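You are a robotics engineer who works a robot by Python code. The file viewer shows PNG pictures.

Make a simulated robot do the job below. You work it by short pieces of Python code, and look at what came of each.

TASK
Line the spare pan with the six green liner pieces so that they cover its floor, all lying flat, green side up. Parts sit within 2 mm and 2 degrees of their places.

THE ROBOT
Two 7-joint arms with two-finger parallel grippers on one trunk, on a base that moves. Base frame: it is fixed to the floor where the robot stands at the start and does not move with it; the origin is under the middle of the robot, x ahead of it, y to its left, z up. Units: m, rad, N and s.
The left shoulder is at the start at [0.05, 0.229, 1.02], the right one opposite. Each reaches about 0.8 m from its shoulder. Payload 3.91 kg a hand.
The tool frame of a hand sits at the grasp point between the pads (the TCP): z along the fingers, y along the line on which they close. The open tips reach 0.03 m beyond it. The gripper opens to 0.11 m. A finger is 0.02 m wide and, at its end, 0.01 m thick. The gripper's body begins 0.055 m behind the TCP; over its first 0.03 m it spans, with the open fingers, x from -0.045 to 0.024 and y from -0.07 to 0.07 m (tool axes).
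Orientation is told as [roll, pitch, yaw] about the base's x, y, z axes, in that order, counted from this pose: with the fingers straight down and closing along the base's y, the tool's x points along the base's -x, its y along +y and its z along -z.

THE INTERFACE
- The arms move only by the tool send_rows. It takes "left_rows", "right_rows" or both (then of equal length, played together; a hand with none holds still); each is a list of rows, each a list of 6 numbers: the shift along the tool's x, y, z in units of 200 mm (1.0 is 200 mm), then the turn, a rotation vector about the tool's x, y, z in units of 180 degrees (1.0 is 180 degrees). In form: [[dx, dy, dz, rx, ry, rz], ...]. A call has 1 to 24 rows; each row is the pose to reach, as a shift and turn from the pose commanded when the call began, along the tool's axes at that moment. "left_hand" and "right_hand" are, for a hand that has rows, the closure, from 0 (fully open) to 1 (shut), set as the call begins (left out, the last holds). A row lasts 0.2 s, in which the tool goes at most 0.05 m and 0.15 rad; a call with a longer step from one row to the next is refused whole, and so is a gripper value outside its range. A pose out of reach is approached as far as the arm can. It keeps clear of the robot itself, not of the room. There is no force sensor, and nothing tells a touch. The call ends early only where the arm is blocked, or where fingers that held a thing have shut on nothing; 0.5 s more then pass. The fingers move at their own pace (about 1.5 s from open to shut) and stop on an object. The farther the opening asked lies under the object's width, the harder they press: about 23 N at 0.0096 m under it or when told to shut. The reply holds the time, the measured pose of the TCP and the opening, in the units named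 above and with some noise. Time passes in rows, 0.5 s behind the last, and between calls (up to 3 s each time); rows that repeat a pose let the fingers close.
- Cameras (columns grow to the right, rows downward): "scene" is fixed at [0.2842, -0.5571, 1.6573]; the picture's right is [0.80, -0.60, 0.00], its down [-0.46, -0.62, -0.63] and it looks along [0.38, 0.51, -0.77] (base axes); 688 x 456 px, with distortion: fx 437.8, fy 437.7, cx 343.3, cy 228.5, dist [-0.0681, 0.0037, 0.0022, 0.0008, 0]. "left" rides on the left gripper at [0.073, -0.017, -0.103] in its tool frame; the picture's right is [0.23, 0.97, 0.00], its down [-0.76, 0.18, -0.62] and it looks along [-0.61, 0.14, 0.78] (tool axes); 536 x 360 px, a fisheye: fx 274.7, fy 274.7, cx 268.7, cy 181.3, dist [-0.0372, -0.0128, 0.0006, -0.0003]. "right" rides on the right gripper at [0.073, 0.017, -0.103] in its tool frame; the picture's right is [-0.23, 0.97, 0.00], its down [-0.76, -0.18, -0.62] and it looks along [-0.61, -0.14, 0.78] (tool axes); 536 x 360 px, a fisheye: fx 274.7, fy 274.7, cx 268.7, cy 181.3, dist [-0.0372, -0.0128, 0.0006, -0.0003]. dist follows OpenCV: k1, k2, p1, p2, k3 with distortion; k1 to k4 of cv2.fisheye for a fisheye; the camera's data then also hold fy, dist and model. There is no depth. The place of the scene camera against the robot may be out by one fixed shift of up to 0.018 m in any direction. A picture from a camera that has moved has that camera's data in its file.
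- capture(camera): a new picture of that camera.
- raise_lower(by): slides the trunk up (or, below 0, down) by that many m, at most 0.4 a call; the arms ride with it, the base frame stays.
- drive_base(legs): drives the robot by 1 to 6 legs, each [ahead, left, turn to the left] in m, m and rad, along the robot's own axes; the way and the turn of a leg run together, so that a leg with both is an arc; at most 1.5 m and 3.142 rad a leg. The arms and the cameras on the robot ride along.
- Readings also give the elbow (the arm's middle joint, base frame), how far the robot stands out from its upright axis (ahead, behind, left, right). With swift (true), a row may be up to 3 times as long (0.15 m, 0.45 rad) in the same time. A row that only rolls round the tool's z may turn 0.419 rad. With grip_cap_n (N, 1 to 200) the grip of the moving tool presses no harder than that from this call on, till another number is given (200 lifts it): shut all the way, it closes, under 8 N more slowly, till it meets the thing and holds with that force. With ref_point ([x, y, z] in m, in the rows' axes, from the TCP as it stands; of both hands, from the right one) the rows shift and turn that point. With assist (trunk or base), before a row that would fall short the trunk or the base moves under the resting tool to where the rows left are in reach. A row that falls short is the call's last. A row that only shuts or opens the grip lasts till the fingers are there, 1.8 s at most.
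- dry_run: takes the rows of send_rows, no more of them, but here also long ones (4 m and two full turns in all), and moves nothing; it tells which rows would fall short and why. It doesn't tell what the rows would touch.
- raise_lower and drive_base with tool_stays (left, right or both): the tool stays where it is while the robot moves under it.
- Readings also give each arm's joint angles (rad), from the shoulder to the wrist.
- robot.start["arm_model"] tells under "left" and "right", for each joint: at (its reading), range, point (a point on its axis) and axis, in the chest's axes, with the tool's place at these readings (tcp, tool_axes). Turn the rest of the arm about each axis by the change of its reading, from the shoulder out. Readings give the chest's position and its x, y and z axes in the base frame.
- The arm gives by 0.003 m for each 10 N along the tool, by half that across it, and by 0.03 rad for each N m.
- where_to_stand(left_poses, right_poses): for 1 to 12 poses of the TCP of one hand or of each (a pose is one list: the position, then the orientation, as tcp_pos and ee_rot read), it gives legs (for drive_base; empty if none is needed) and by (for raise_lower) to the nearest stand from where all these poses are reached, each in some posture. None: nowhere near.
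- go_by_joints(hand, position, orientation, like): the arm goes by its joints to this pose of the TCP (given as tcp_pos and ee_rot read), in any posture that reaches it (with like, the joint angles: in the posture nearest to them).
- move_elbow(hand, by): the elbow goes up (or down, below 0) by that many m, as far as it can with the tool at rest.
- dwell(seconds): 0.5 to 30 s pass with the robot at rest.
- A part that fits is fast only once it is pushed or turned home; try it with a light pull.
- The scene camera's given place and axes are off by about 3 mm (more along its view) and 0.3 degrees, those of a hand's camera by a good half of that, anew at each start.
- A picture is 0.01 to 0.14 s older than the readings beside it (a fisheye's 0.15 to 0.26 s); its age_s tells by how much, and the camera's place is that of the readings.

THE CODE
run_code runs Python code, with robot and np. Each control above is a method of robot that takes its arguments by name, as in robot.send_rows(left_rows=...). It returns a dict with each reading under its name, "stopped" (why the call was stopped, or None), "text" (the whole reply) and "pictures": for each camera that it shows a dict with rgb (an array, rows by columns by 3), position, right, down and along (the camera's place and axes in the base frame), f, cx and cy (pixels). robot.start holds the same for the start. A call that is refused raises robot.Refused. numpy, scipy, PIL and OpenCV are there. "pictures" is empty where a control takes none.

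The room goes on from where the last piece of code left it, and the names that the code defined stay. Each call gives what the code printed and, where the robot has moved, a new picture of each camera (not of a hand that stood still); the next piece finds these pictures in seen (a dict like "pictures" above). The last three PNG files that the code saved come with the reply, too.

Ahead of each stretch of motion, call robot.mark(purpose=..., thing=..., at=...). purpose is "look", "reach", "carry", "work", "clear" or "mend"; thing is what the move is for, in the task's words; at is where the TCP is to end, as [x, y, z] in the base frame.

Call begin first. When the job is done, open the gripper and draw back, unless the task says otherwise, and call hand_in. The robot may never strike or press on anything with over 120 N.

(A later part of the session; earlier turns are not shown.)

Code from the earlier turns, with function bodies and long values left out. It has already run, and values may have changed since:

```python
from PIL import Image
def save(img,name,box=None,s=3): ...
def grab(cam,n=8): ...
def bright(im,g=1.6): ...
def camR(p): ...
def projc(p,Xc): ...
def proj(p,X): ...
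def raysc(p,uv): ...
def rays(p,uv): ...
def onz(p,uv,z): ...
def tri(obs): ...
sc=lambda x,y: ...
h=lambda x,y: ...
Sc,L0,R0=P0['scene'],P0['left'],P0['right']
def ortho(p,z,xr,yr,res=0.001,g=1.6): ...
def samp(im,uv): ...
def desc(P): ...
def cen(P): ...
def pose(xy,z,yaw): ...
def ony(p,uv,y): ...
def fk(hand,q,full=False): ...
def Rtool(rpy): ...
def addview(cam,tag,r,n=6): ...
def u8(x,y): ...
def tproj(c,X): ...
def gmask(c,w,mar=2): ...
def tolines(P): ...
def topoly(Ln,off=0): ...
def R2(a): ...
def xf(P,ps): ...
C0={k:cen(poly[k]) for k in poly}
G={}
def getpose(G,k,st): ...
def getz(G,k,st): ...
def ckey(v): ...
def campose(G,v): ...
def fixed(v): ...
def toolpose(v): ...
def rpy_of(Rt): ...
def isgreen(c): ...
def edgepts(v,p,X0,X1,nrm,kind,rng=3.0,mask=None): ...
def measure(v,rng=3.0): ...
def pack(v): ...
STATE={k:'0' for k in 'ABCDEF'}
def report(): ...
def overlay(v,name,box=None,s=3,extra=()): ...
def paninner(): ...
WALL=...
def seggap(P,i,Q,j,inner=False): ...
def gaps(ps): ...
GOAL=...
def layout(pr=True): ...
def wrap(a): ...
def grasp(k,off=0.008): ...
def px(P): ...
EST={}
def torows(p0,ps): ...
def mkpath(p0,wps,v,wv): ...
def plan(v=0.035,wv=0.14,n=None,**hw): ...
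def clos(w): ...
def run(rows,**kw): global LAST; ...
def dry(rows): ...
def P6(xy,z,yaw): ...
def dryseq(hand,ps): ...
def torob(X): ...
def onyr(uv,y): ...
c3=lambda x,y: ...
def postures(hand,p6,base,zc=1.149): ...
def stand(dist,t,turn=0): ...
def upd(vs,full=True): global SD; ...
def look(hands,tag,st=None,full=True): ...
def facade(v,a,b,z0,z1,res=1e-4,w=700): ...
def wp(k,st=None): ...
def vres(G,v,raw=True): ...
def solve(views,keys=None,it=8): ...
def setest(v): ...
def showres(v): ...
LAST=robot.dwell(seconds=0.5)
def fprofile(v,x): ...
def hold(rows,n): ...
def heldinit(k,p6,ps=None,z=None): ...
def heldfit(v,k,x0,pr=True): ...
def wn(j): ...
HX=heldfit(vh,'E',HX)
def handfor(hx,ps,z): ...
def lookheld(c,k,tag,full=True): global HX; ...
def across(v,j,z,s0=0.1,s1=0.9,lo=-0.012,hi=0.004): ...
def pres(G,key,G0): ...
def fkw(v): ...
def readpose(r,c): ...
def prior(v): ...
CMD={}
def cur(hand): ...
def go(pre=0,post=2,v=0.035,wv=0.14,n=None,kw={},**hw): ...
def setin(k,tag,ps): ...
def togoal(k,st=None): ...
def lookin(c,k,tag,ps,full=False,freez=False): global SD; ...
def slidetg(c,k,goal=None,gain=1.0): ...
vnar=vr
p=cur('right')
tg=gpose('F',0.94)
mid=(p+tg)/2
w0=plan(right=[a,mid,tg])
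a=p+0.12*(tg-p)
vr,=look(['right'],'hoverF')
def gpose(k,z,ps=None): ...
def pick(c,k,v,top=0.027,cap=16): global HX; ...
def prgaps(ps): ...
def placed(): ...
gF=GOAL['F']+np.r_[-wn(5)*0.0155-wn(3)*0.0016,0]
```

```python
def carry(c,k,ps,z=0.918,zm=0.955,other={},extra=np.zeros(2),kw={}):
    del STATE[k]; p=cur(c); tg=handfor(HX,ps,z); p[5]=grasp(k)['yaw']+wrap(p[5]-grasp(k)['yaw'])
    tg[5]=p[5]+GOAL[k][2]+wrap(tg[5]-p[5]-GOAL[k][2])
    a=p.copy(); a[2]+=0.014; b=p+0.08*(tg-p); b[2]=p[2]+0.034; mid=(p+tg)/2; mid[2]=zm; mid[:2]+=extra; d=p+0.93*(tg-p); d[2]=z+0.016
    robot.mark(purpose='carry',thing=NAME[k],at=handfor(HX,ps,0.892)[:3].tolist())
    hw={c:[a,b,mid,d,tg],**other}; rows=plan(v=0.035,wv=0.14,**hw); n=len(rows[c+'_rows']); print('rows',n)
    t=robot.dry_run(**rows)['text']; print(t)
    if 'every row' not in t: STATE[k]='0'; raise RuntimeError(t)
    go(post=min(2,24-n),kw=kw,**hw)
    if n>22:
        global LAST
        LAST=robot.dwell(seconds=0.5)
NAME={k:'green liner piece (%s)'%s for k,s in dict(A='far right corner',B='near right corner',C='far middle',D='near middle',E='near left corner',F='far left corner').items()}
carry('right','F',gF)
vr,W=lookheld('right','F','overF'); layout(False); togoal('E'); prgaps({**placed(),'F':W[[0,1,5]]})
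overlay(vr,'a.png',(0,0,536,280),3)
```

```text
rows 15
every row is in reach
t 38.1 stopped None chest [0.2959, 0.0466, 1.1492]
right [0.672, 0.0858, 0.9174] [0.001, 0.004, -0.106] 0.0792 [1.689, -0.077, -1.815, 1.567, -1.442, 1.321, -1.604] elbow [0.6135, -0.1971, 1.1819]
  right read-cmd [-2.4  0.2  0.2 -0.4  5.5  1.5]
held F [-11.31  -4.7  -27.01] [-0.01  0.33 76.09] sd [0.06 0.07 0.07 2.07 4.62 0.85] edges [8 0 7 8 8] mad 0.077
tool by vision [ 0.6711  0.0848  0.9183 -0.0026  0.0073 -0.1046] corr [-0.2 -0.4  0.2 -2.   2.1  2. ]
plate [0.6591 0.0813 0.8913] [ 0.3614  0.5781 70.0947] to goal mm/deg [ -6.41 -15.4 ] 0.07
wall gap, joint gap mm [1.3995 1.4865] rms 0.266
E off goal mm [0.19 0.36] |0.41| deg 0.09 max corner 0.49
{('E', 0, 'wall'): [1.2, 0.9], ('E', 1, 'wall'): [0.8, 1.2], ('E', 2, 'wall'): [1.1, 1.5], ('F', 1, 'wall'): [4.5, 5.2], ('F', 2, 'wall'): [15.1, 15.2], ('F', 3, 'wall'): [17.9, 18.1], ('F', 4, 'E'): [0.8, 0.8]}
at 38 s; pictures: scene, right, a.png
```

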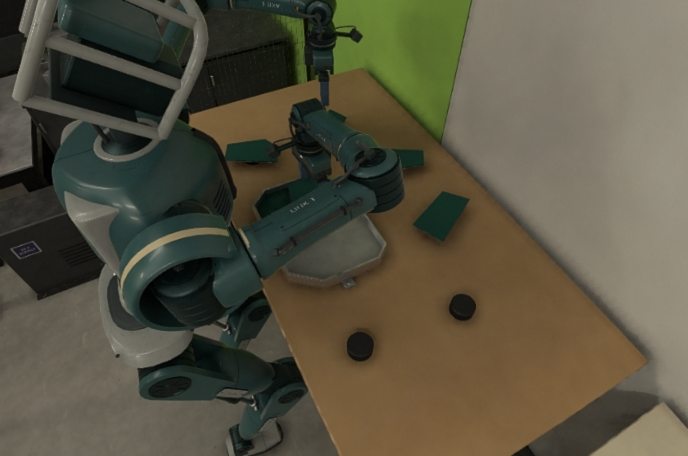

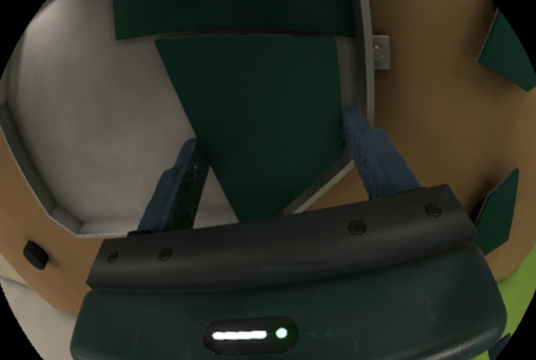

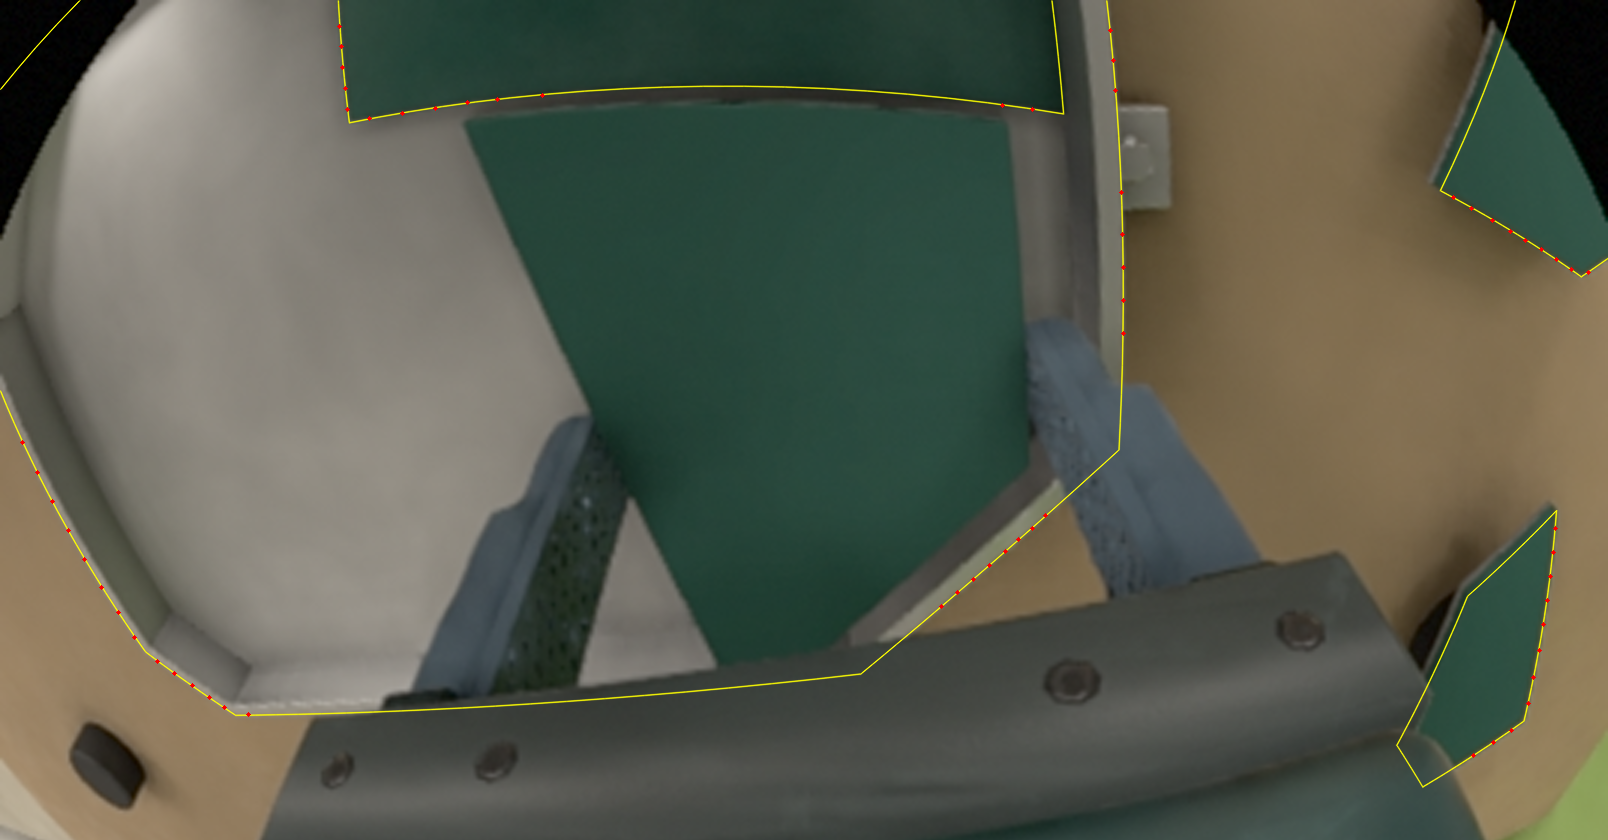

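```python
def measure(v,rng=3.0):
    p=fixed(v); obs=[]
    for k,st in v['st'].items():
        ps=getpose(G,k,st); z=getz(G,k,st); Ln=G['sh',k]
        for kind in (('out','in') if k=='pan' else ('plate',)):
            Pw=xf(topoly(Ln,-G['tw',][0] if kind=='in' else 0),ps)
            for i in range(len(Pw)):
                if (k,i) in v.get('skip',()): continue
                nr=np.array([np.cos(Ln[i,0]+ps[2]),np.sin(Ln[i,0]+ps[2]),0]); X0=np.r_[Pw[i],z];X1=np.r_[Pw[(i+1)%len(Pw)],z]
                face=(p['position']-X0)@nr/(p['position'][2]-z)
                if kind=='in' and face<-0.05: continue
                if kind=='plate' and st!='0':
                    wj=[j for kk,ii,j in WALL if(kk,ii)==(k,i)]
                    if wj and seggap(Pw,i,paninner(),wj[0],True).min()<0.004+max(0,face)*0.017: continue
                if kind=='plate' and face>0: X0[2]-=G['tg',][0];X1[2]-=G['tg',][0]
                e=edgepts(v,p,X0,X1,nr,kind,rng)
                if e is None: continue
                wt=0.4 if (kind!='in' and face>0.1) else 1
                obs.append(dict(k=k,st=st,i=i,kind=kind,uv=e[:,:2],ray=raysc(v,e[:,:2]),dn=e[:,2],w=e[:,3]*wt,face=face))
    v['obs']=obs; pack(v)
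upd([vr]); layout(False); setest(vr); togoal('E'); print(G['z','stand'],G['z','in'],G['z','rim'],G['tg',])
gF=GOAL['F']+np.r_[-wn(5)*0.0155-wn(3)*0.0016,0]; prgaps({**placed(),'F':gF})
tg=handfor(HX,gF,G['z','in'][0]+0.027); a=tg.copy(); a[2]=0.909
go(right=[a,tg],v=0.008)
vr,W=lookheld('right','F','downF',False); prgaps({**placed(),'F':W[[0,1,5]]})
```

```text
wall gap, joint gap mm [1.2646 1.3272] rms 0.242
E off goal mm [0.16 0.15] |0.22| deg 0.10 max corner 0.35
[0.8774] [0.8642] [0.8787] [0.0033]
{('E', 0, 'wall'): [1.2, 0.9], ('E', 1, 'wall'): [0.8, 1.2], ('E', 2, 'wall'): [1.0, 1.5], ('F', 1, 'wall'): [2.2, 2.9], ('F', 2, 'wall'): [12.9, 12.9], ('F', 3, 'wall'): [16.9, 17.0], ('F', 4, 'E'): [2.6, 2.5]}
t 39.8 stopped None chest [0.296, 0.0467, 1.1492]
right [0.6742, 0.0864, 0.8927] [0.001, 0.005, -0.107] 0.0792 [1.642, -0.093, -1.855, 1.538, -1.48, 1.285, -1.609] elbow [0.6161, -0.1926, 1.1657]
  right read-cmd [ 0.7  0.9  1.  -0.8  6.4 -1.3]
held F [-12.    -4.71 -26.83] [-0.16 -0.41 76.26] sd [0.05 0.06 0.07 2.   4.18 0.67] edges [8 0 8 8 8] mad 0.055
tool by vision [ 0.6738  0.0857  0.8916  0.0002  0.0071 -0.1072] corr [ 0.1 -0.7 -0.6  1.   0.6  0.3]
plate [0.6612 0.0824 0.8648] [ 0.2405 -0.3186 70.1142] to goal mm/deg [ -4.33 -14.61] 0.11
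{('E', 0, 'wall'): [1.2, 0.9], ('E', 1, 'wall'): [0.8, 1.2], ('E', 2, 'wall'): [1.0, 1.5], ('F', 1, 'wall'): [2.4, 3.1], ('F', 2, 'wall'): [12.7, 12.8], ('F', 3, 'wall'): [16.4, 16.7], ('F', 4, 'E'): [2.3, 2.3]}
at 40 s; pictures: scene, right
```

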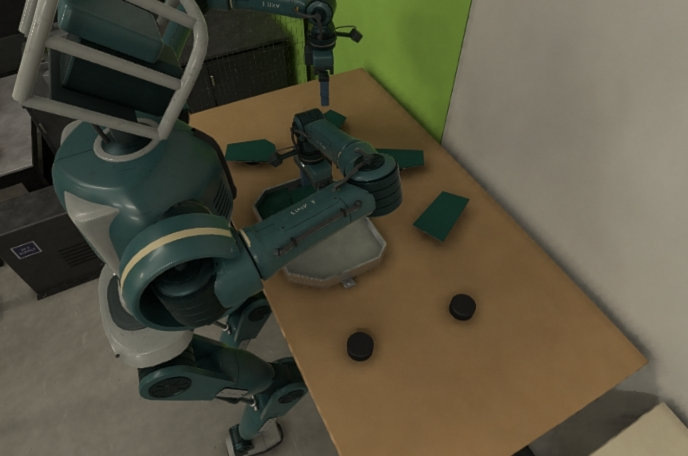

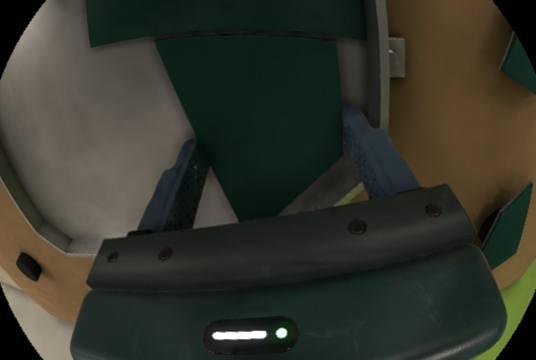

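```python
def repress(c,k,W,wopen,wpress=0.044,shift=np.zeros(2),tip=0.033):
    EST.clear()
    robot.mark(purpose='work',thing=NAME[k],at=handfor(HX,GOAL[k],0.897)[:3].tolist())
    tg=cur(c);tg[2]=G['z','in'][0]+tip+0.004
    go(**{c:[tg]},pre=2,post=0,v=0.007,kw={c+'_hand':clos(wopen)})
    a=tg.copy();a[:2]+=shift; tg=a.copy();tg[2]=G['z','in'][0]+tip-0.0018
    run({c+'_rows':torows(cur(c),[a,a,(a+tg)/2,tg,tg])},**{c+'_hand':clos(wpress)}); CMD[c]=tg
    return lookin(c,k,'press'+k,W[[0,1,5]])
def slide(c,k,tag,goal=None,over=0.0005):
    goal=GOAL[k] if goal is None else goal
    tg=slidetg(c,k,goal); d=tg[:2]-cur(c)[:2]; tg[:2]+=over*d/np.linalg.norm(d)
    go(**{c:[tg]},v=0.005)
    v=lookin(c,k,tag+k,goal); prgaps(placed())
    overlay(v,'a.png',(0,0,536,280),3,[(xf(topoly(G['sh',k]),GOAL[k]),G['z','in'][0])]); save(bright(v['rgbf'],2),'c.png',(120,0,440,220),5)
    return v
vr=repress('right','F',W,0.0845)
vr=slide('right','F','slid')
```

```text
t 41.5 stopped None chest [0.2959, 0.0467, 1.1492]
right [0.6749, 0.0847, 0.9018] [0.001, 0.005, -0.107] 0.0843 [1.66, -0.087, -1.838, 1.545, -1.466, 1.3, -1.611] elbow [0.614, -0.1987, 1.1709]
  right read-cmd [ 1.4  0.2  1.3 -0.   5.2 -1.1]
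t 43.9 stopped None chest [0.2954, 0.0466, 1.1494]
right [0.6752, 0.0867, 0.8968] [0.001, 0.003, -0.107] 0.0443 [1.651, -0.089, -1.845, 1.543, -1.475, 1.293, -1.609] elbow [0.6135, -0.1993, 1.1669]
tool by vision [0.6736 0.0854 0.8974] [ 0.      0.0058 -0.1071] corr [-0.3 -0.9 -0.3 -0.1  2.   0.2] z in [0.8642] sd [0.07 0.04 0.91]
F off goal mm [ -4.42 -14.61] |15.26| deg 0.13 max corner 15.40
t 45.4 stopped None chest [0.2956, 0.0465, 1.1492]
right [0.6799, 0.1003, 0.8979] [0.001, 0.003, -0.107] 0.0438 [1.642, -0.138, -1.838, 1.477, -1.468, 1.304, -1.623] elbow [0.6136, -0.1821, 1.1632]
  right read-cmd [ 1.6  0.1  2.6 -0.4  3.1  0. ]
tool by vision [0.6786 0.1003 0.8974] [ 0.0003  0.005  -0.1084] corr [-0.4 -0.4 -0.5  0.9  1.8  0.1] z in [0.8642] sd [0.09 0.05 1.08]
F off goal mm [ 0.48 -0.05] |0.48| deg 0.04 max corner 0.51
{('E', 0, 'wall'): [1.2, 0.9], ('E', 1, 'wall'): [0.8, 1.2], ('E', 2, 'wall'): [1.0, 1.5], ('F', 1, 'wall'): [0.1, 0.8], ('F', 2, 'wall'): [0.8, 0.8], ('F', 3, 'wall'): [1.3, 1.5], ('F', 4, 'E'): [1.5, 1.4]}
at 45 s; pictures: scene, right, a.png, c.png
```

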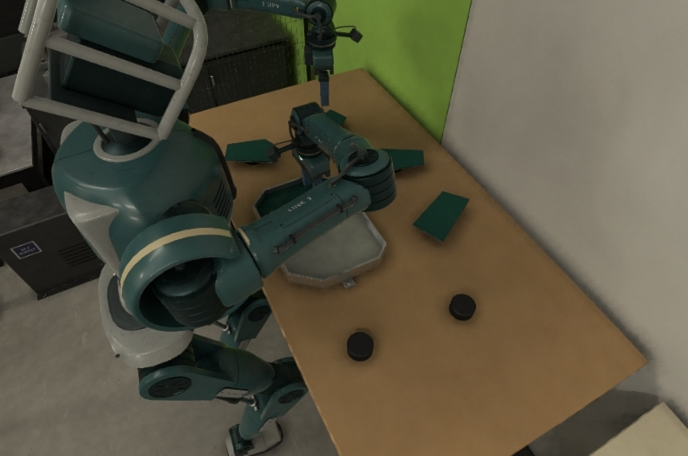

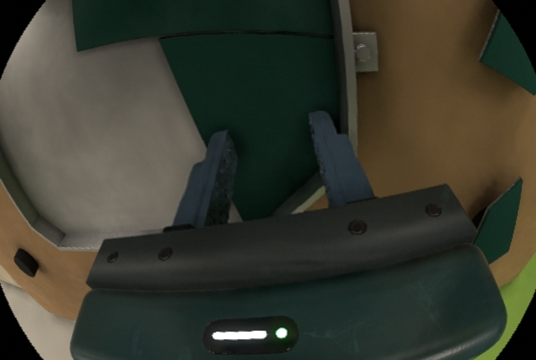

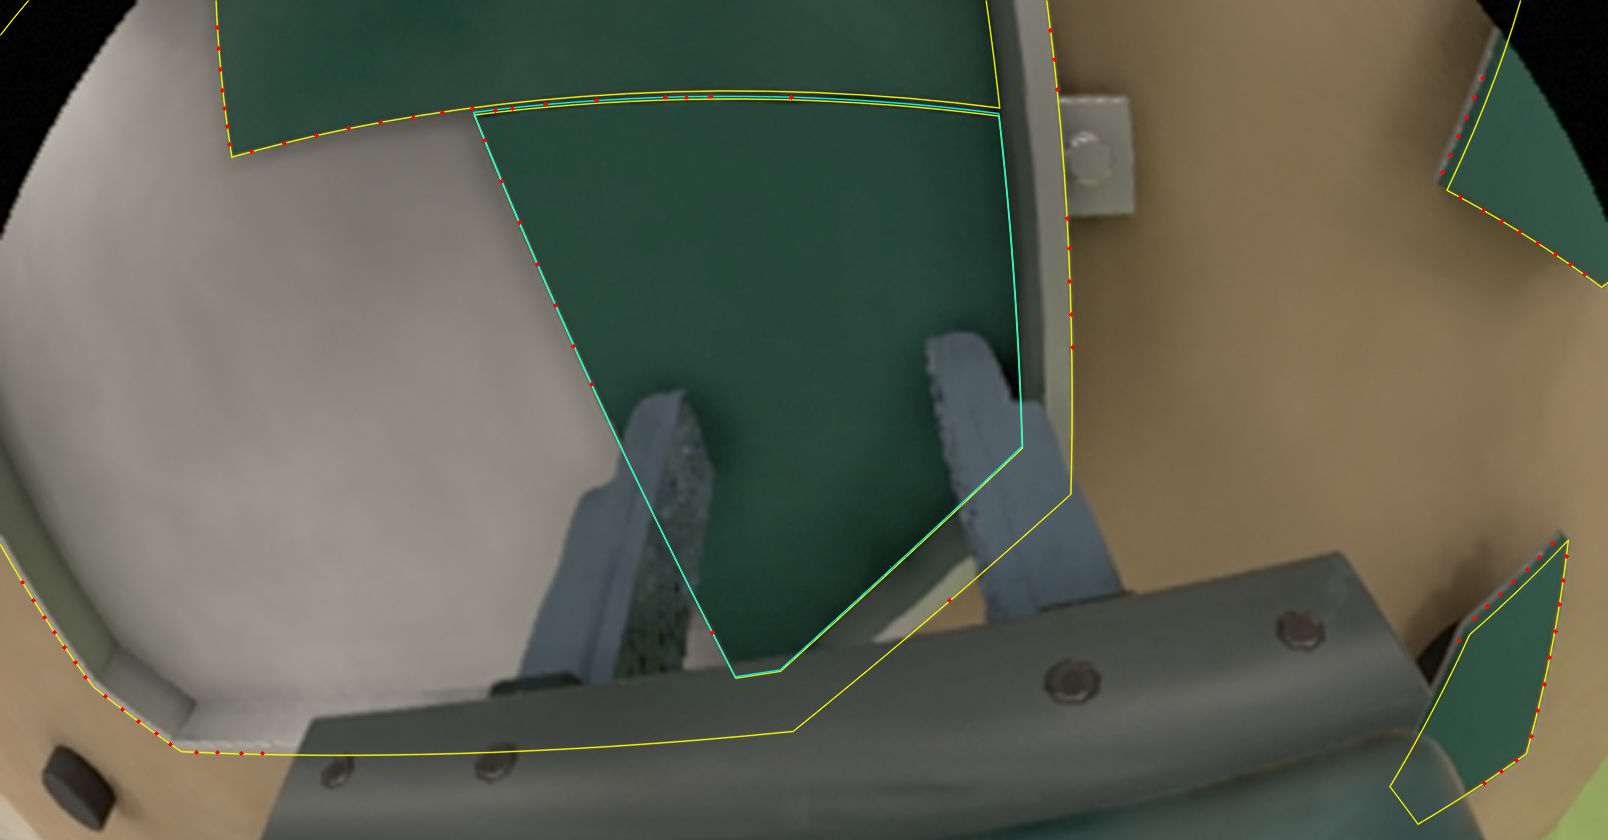

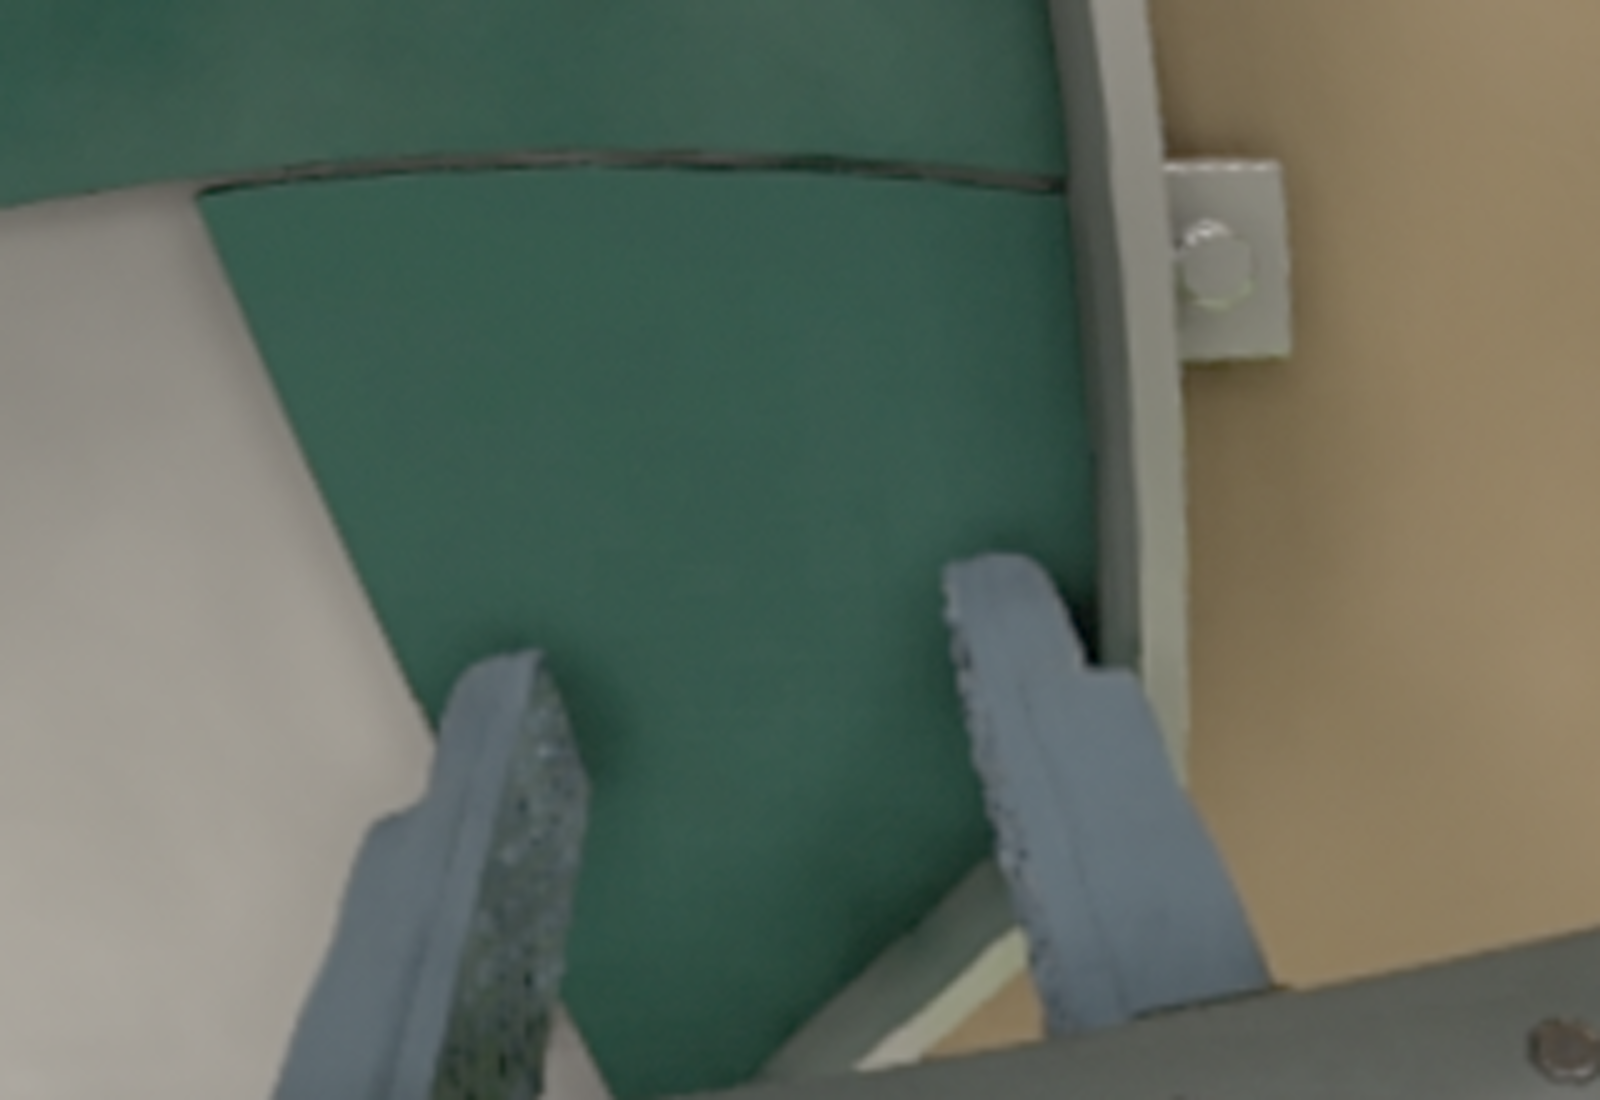

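```python
ScF=fixed(Sc); bx=np.array(LAST['robot x, y, heading']); print(LAST['stands out'],bx)
print('left tcp in robot',torob(np.array([LAST['left_tcp_pos']])))
print('far edge',torob(onz(ScF,[(362,68),(441,143),(519,224),(648,362)],0.854)))
print('C,D,B',torob(np.array([gpose(k,0.9)[:3] for k in 'CDB'])))
p=cur('right'); a=p.copy(); a[2]=0.915; park=P6((0.74,-0.36),0.98,np.radians(-150)); b=p+0.1*(park-p); b[2]=0.95
pl=cur('left'); tgl=gpose('C',0.935)
rows=plan(right=[a,b,park],left=[tgl]); print(len(rows['left_rows'])); dry(rows); print(np.array(rows['right_rows'])[:3])
```

```text
[0.585, 0.295, 0.53, 0.295] [ 0.2969  0.0447 -0.181 ]
left tcp in robot [[0.485  0.3069 1.0413]]
far edge [[ 0.7581  0.5976  0.854 ]
 [ 0.7744  0.1457  0.854 ]
 [ 0.7745 -0.188   0.854 ]
 [ 0.7748 -0.5789  0.854 ]]
C,D,B [[ 0.6129  0.1233  0.9   ]
 [ 0.6143 -0.0893  0.9   ]
 [ 0.496   0.3401  0.9   ]]
21
every row is in reach
[[ 0.      0.     -0.0674  0.      0.      0.    ]
 [-0.0127 -0.0513 -0.1841  0.      0.      0.0182]
 [-0.0428 -0.1723 -0.2569  0.      0.      0.061 ]]
at 45 s; pictures: scene
```

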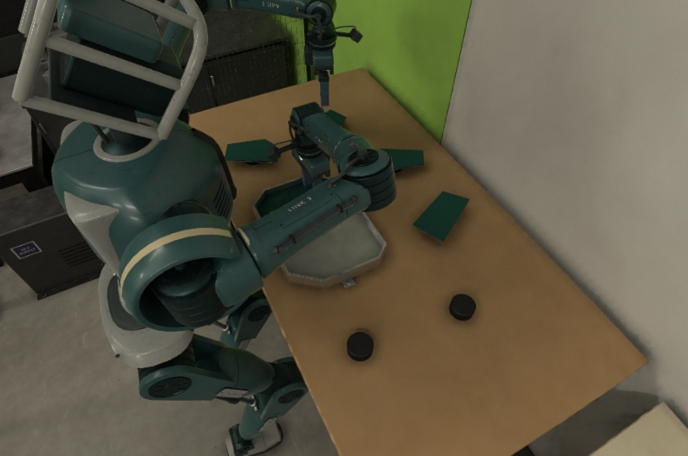

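```python
robot.mark(purpose='reach',thing=NAME['C'],at=gpose('C',0.906)[:3].tolist())
go(right=[a,b,park],left=[tgl],kw=dict(left_hand=clos(0.091)))
setin('F','finF',G['ps','F',STATE['F']])
vs=addview('scene','EF',LAST); vs['st']={k:s for k,s in STATE.items() if k in('E','F','pan')}
vl,vr=look(['left','right'],'hoverC'); layout(False); togoal('E');togoal('F'); print(G['z','stand'],G['z','in'],G['z','rim'],*desc(topoly(G['sh','C'])))
overlay(vl,'a.png',(0,0,536,280),3);overlay(vr,'b.png',(0,0,536,280),3)
```

```text
t 50.1 stopped None chest [0.2959, 0.0467, 1.1488]
right [0.7413, -0.3605, 0.9788] [-0.005, -0.003, -2.62] 0.0442 [1.923, 0.894, -2.023, 1.513, -1.337, 1.419, -0.152] elbow [0.4585, -0.4505, 1.2124]
left [0.9217, 0.0568, 0.9334] [-0.002, -0.005, 2.597] 0.0909 [1.71, 0.169, -2.051, 0.815, -1.148, 1.351, 0.201] elbow [0.6954, 0.243, 1.1818]
  right read-cmd [ 0.5 -0.6 -0.2 -4.5 -3.6 -2.5]
  left read-cmd [ 0.1  0.5 -1.7 -0.9 -6.  -2.3]
left tool by vision [0.9224 0.0559 0.9319] [-0.0001 -0.0069  2.6007] corr [ 0.6  0.1 -1.4 -0.3  1.2  3.7]
right tool by vision [ 0.7413 -0.3598  0.9798] [-0.0033  0.0012 -2.6227] corr [ 0.4  0.5  0.4  1.3 -4.7 -2.2]
wall gap, joint gap mm [1.1789 1.1765] rms 0.212
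E off goal mm [0.28 0.2 ] |0.34| deg 0.16 max corner 0.54
F off goal mm [ 0.27 -0.22] |0.35| deg 0.08 max corner 0.45
[0.8776] [0.8644] [0.8789] len [ 96.2 140.   55.6 153.1] ang [ 80.1  83.6 108.6  87.6] dir [-119.5  -23.1   48.3  140.6] area 109.4
at 50 s; pictures: scene, right, left, a.png, b.png
```

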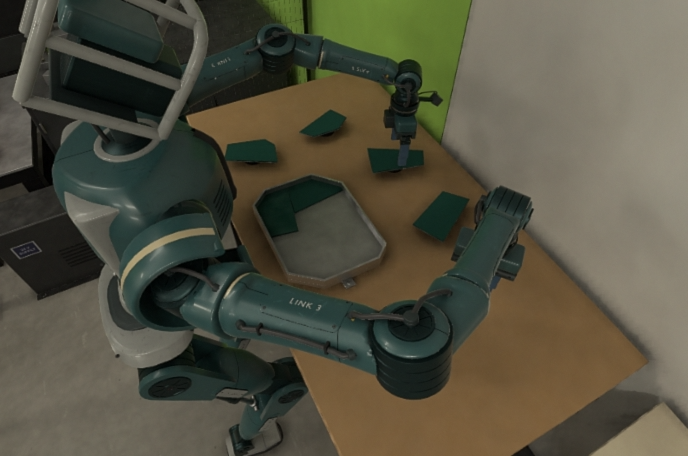

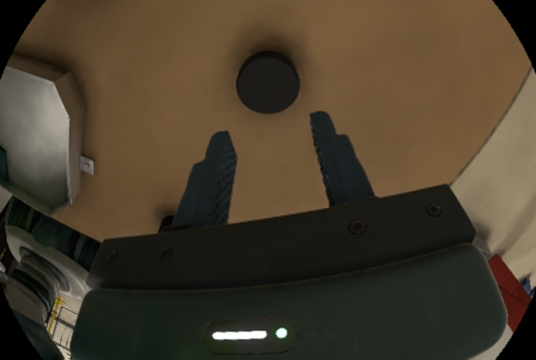

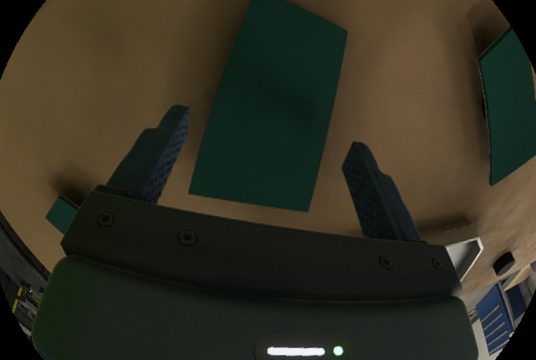

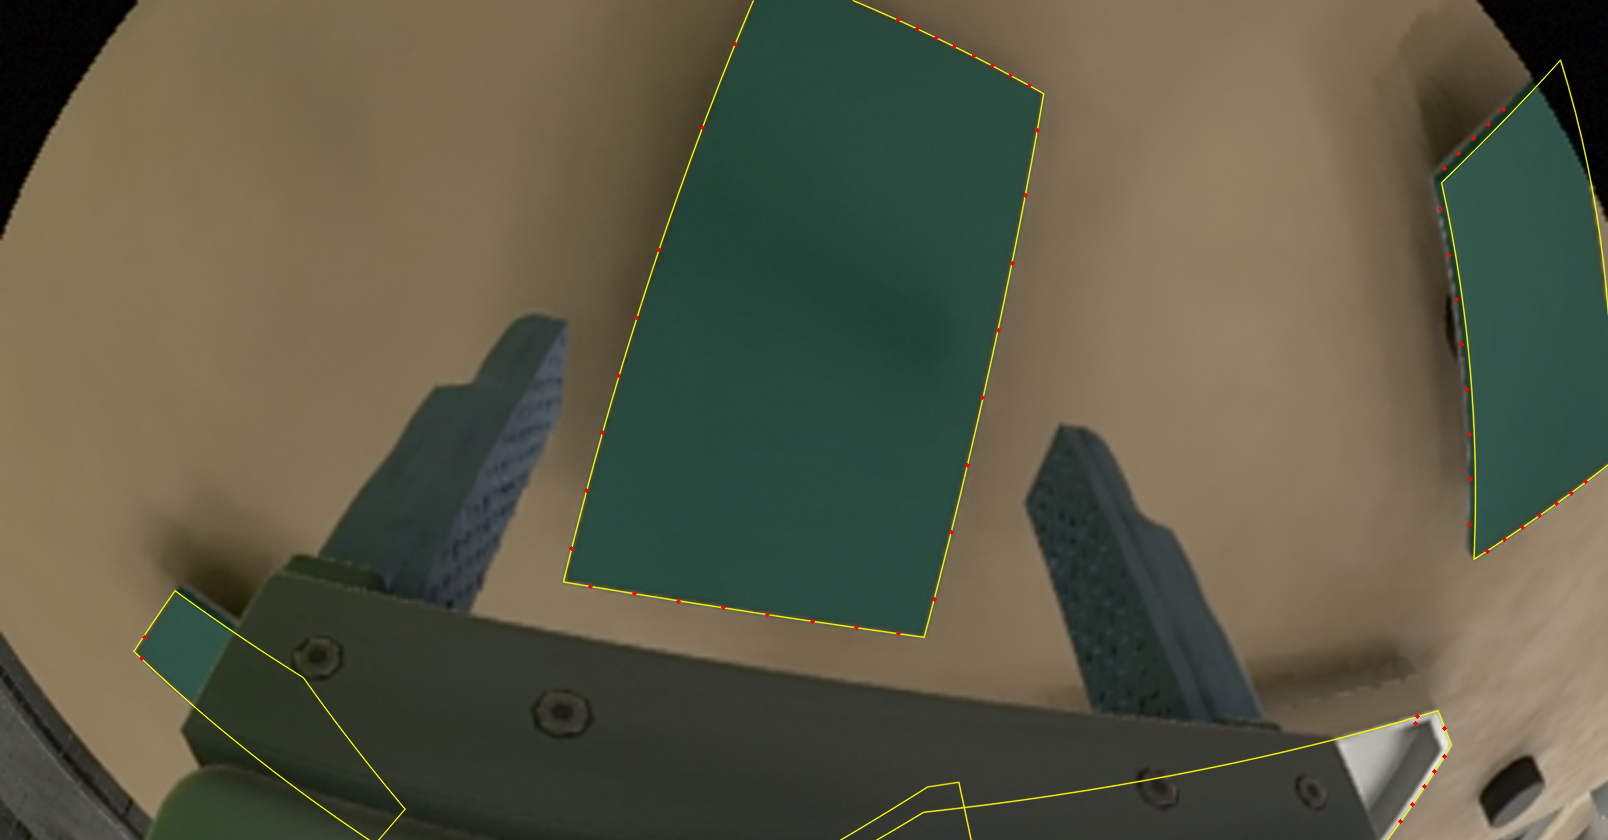

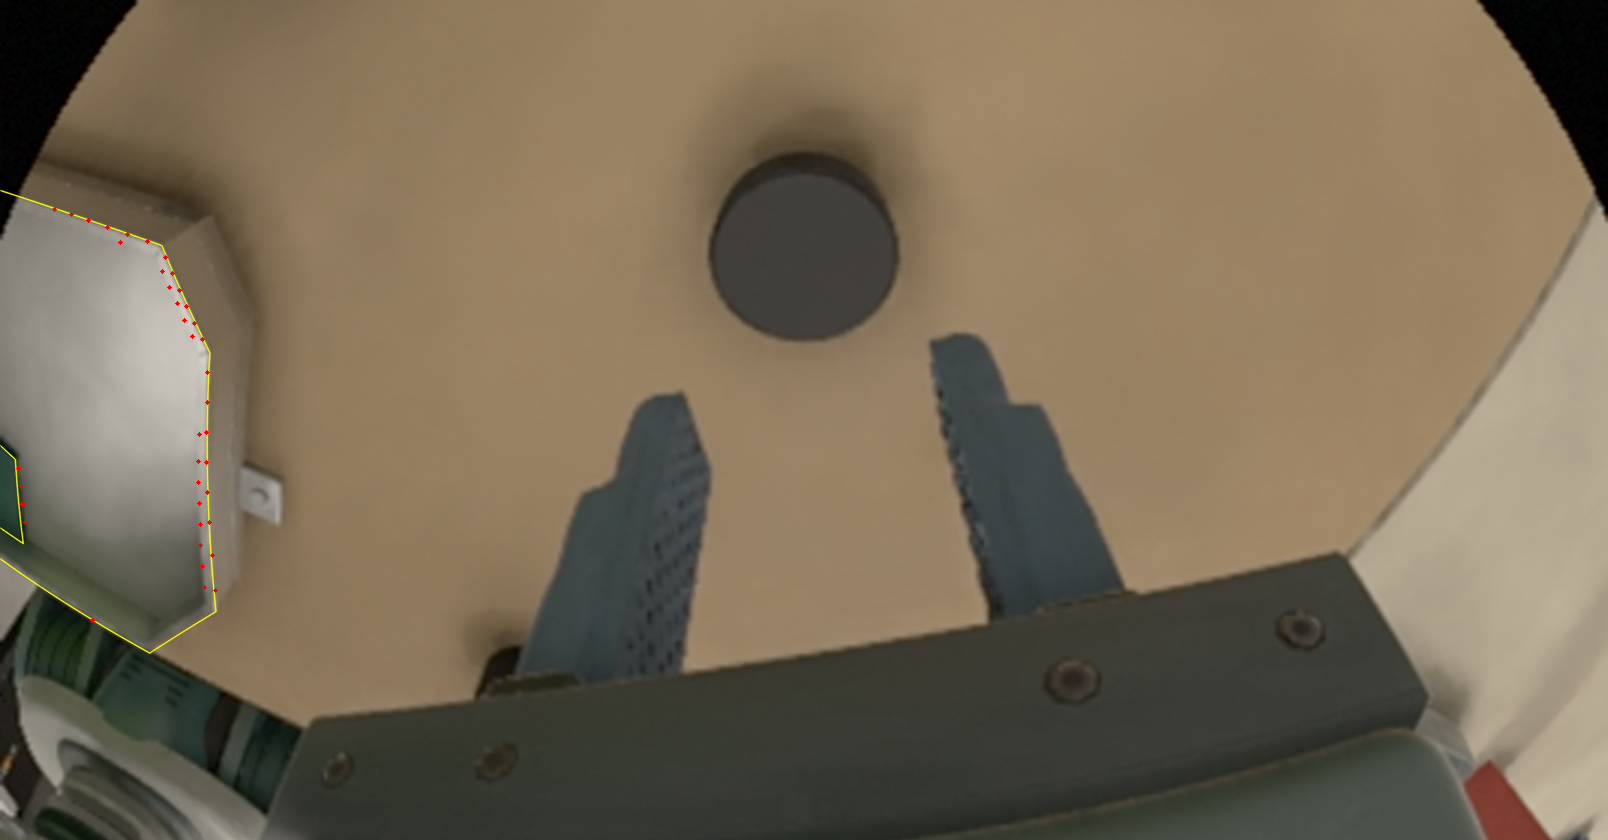

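```python
vh=pick('left','C',vl,top=0.0288)
save(bright(vh['rgbf'],2),'c.png',(120,0,440,230),5)
```

```text
t 51.2 stopped None chest [0.296, 0.0467, 1.1488]
left [0.9247, 0.0564, 0.9071] [-0.002, -0.005, 2.597] 0.0909 [1.663, 0.159, -2.058, 0.794, -1.164, 1.314, 0.194] elbow [0.6956, 0.2368, 1.1693]
  left read-cmd [ 1.5  0.5  1.2 -1.7 -5.6 -0.8]
t 52.8 stopped None chest [0.2959, 0.0467, 1.1488]
left [0.9242, 0.0559, 0.9071] [-0.002, -0.005, 2.597] 0.0776 [1.663, 0.159, -2.058, 0.796, -1.164, 1.312, 0.197] elbow [0.6956, 0.2368, 1.1693]
held C [ 12.96   1.14 -28.81] [   0.     -0.49 -148.94] sd [ 0.06  0.22  1.26 43.63 21.19  1.07] edges [0 8 8 8] mad 0.031
expected [ 12.36   1.02 -28.6 ] -148.79 w 0.0772832532212184
at 53 s; pictures: scene, left, c.png
```

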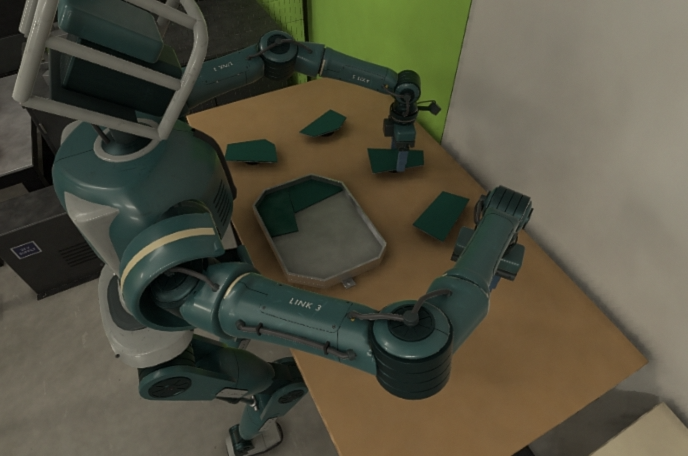

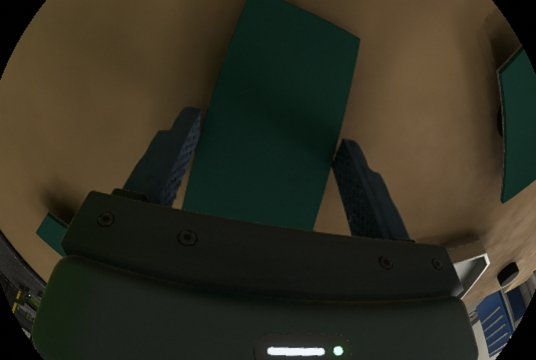

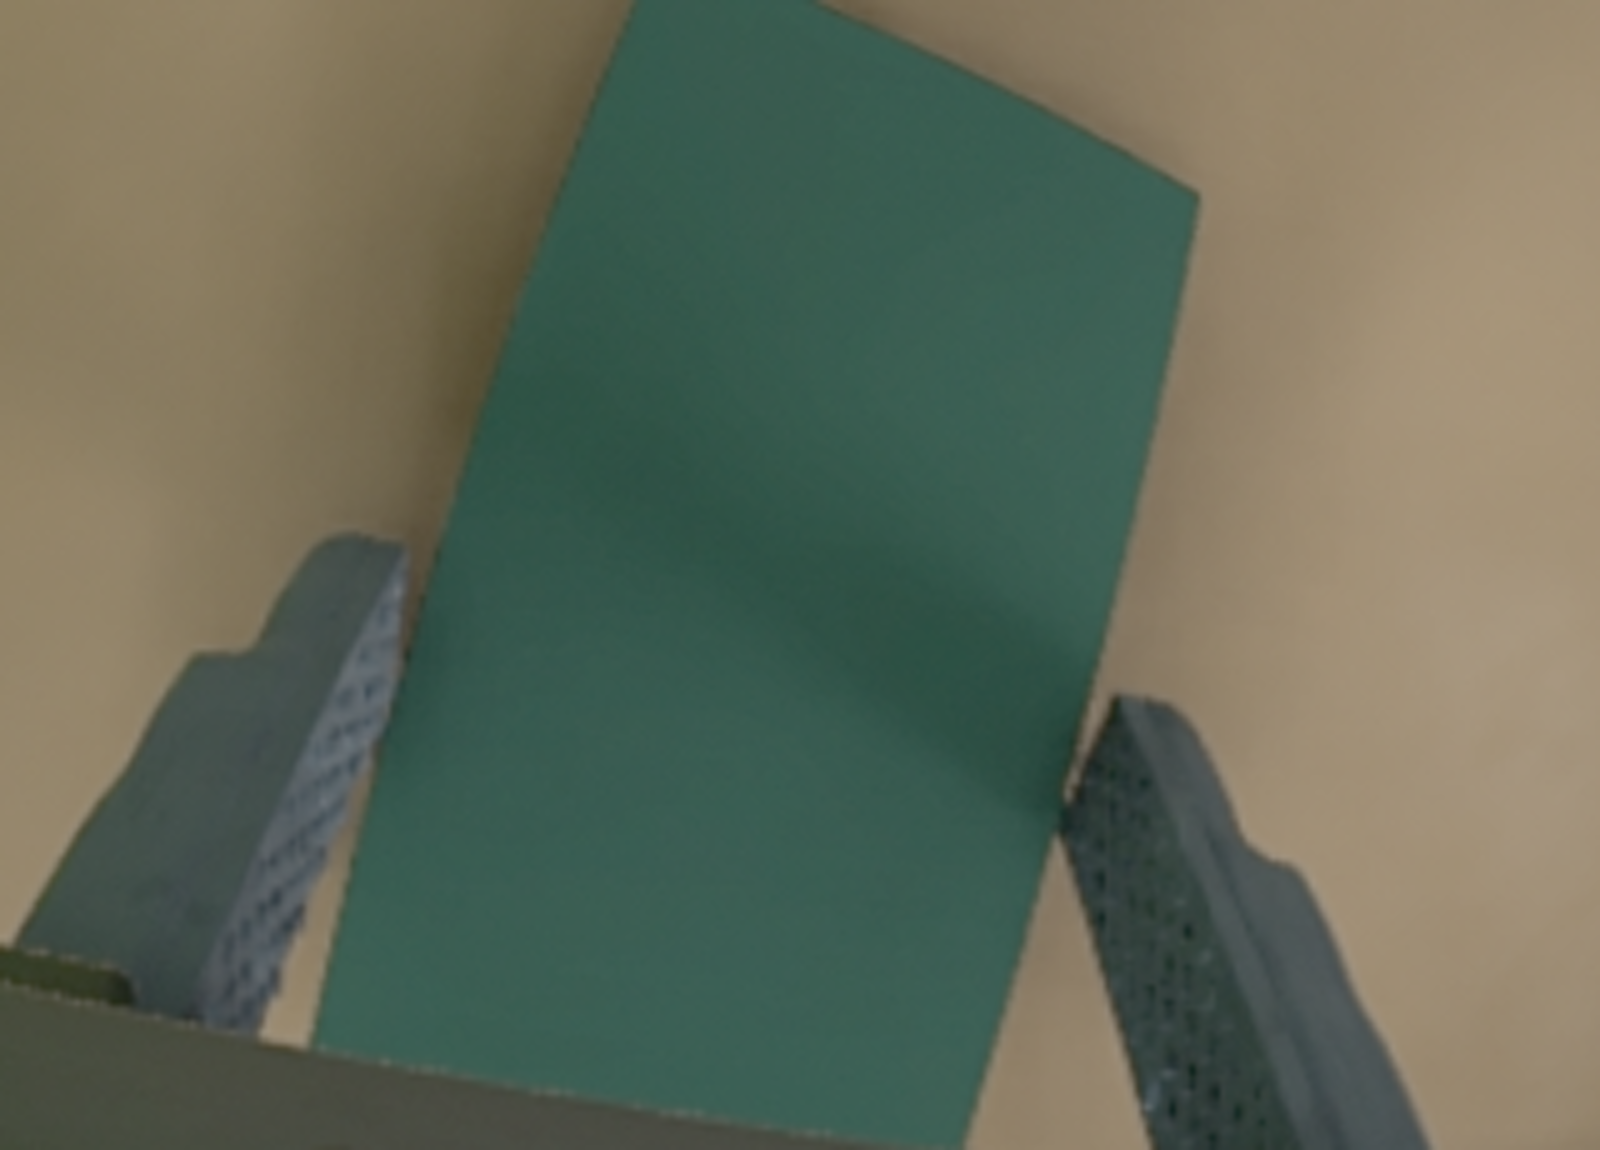

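```python
robot.mark(purpose='carry',thing=NAME['C'],at=handfor(HX,GOAL['C'],0.898)[:3].tolist())
tg=cur('left');tg[2]+=0.008
go(left=[tg],v=0.006)
vh2=addview('left','liftC',LAST); HX0=HX.copy(); HX=heldfit(vh2,'C',HX)
save(np.clip(128+3*(vh2['rgbf']-vh['rgbf']),0,255).astype(np.uint8),'c.png',(120,0,440,230),4)
```

```text
t 53.9 stopped None chest [0.296, 0.0467, 1.1488]
left [0.9235, 0.0546, 0.9167] [-0.002, -0.005, 2.597] 0.0776 [1.679, 0.162, -2.054, 0.803, -1.161, 1.326, 0.199] elbow [0.6955, 0.2395, 1.1748]
  left read-cmd [ 0.9 -0.6  2.2 -1.8 -5.  -0.6]
held C [ 13.     1.21 -28.95] [   0.07   -0.59 -148.92] sd [ 0.06  0.22  1.28 43.54 21.06  1.06] edges [0 8 8 8] mad 0.024
at 54 s; pictures: scene, left, c.png
```

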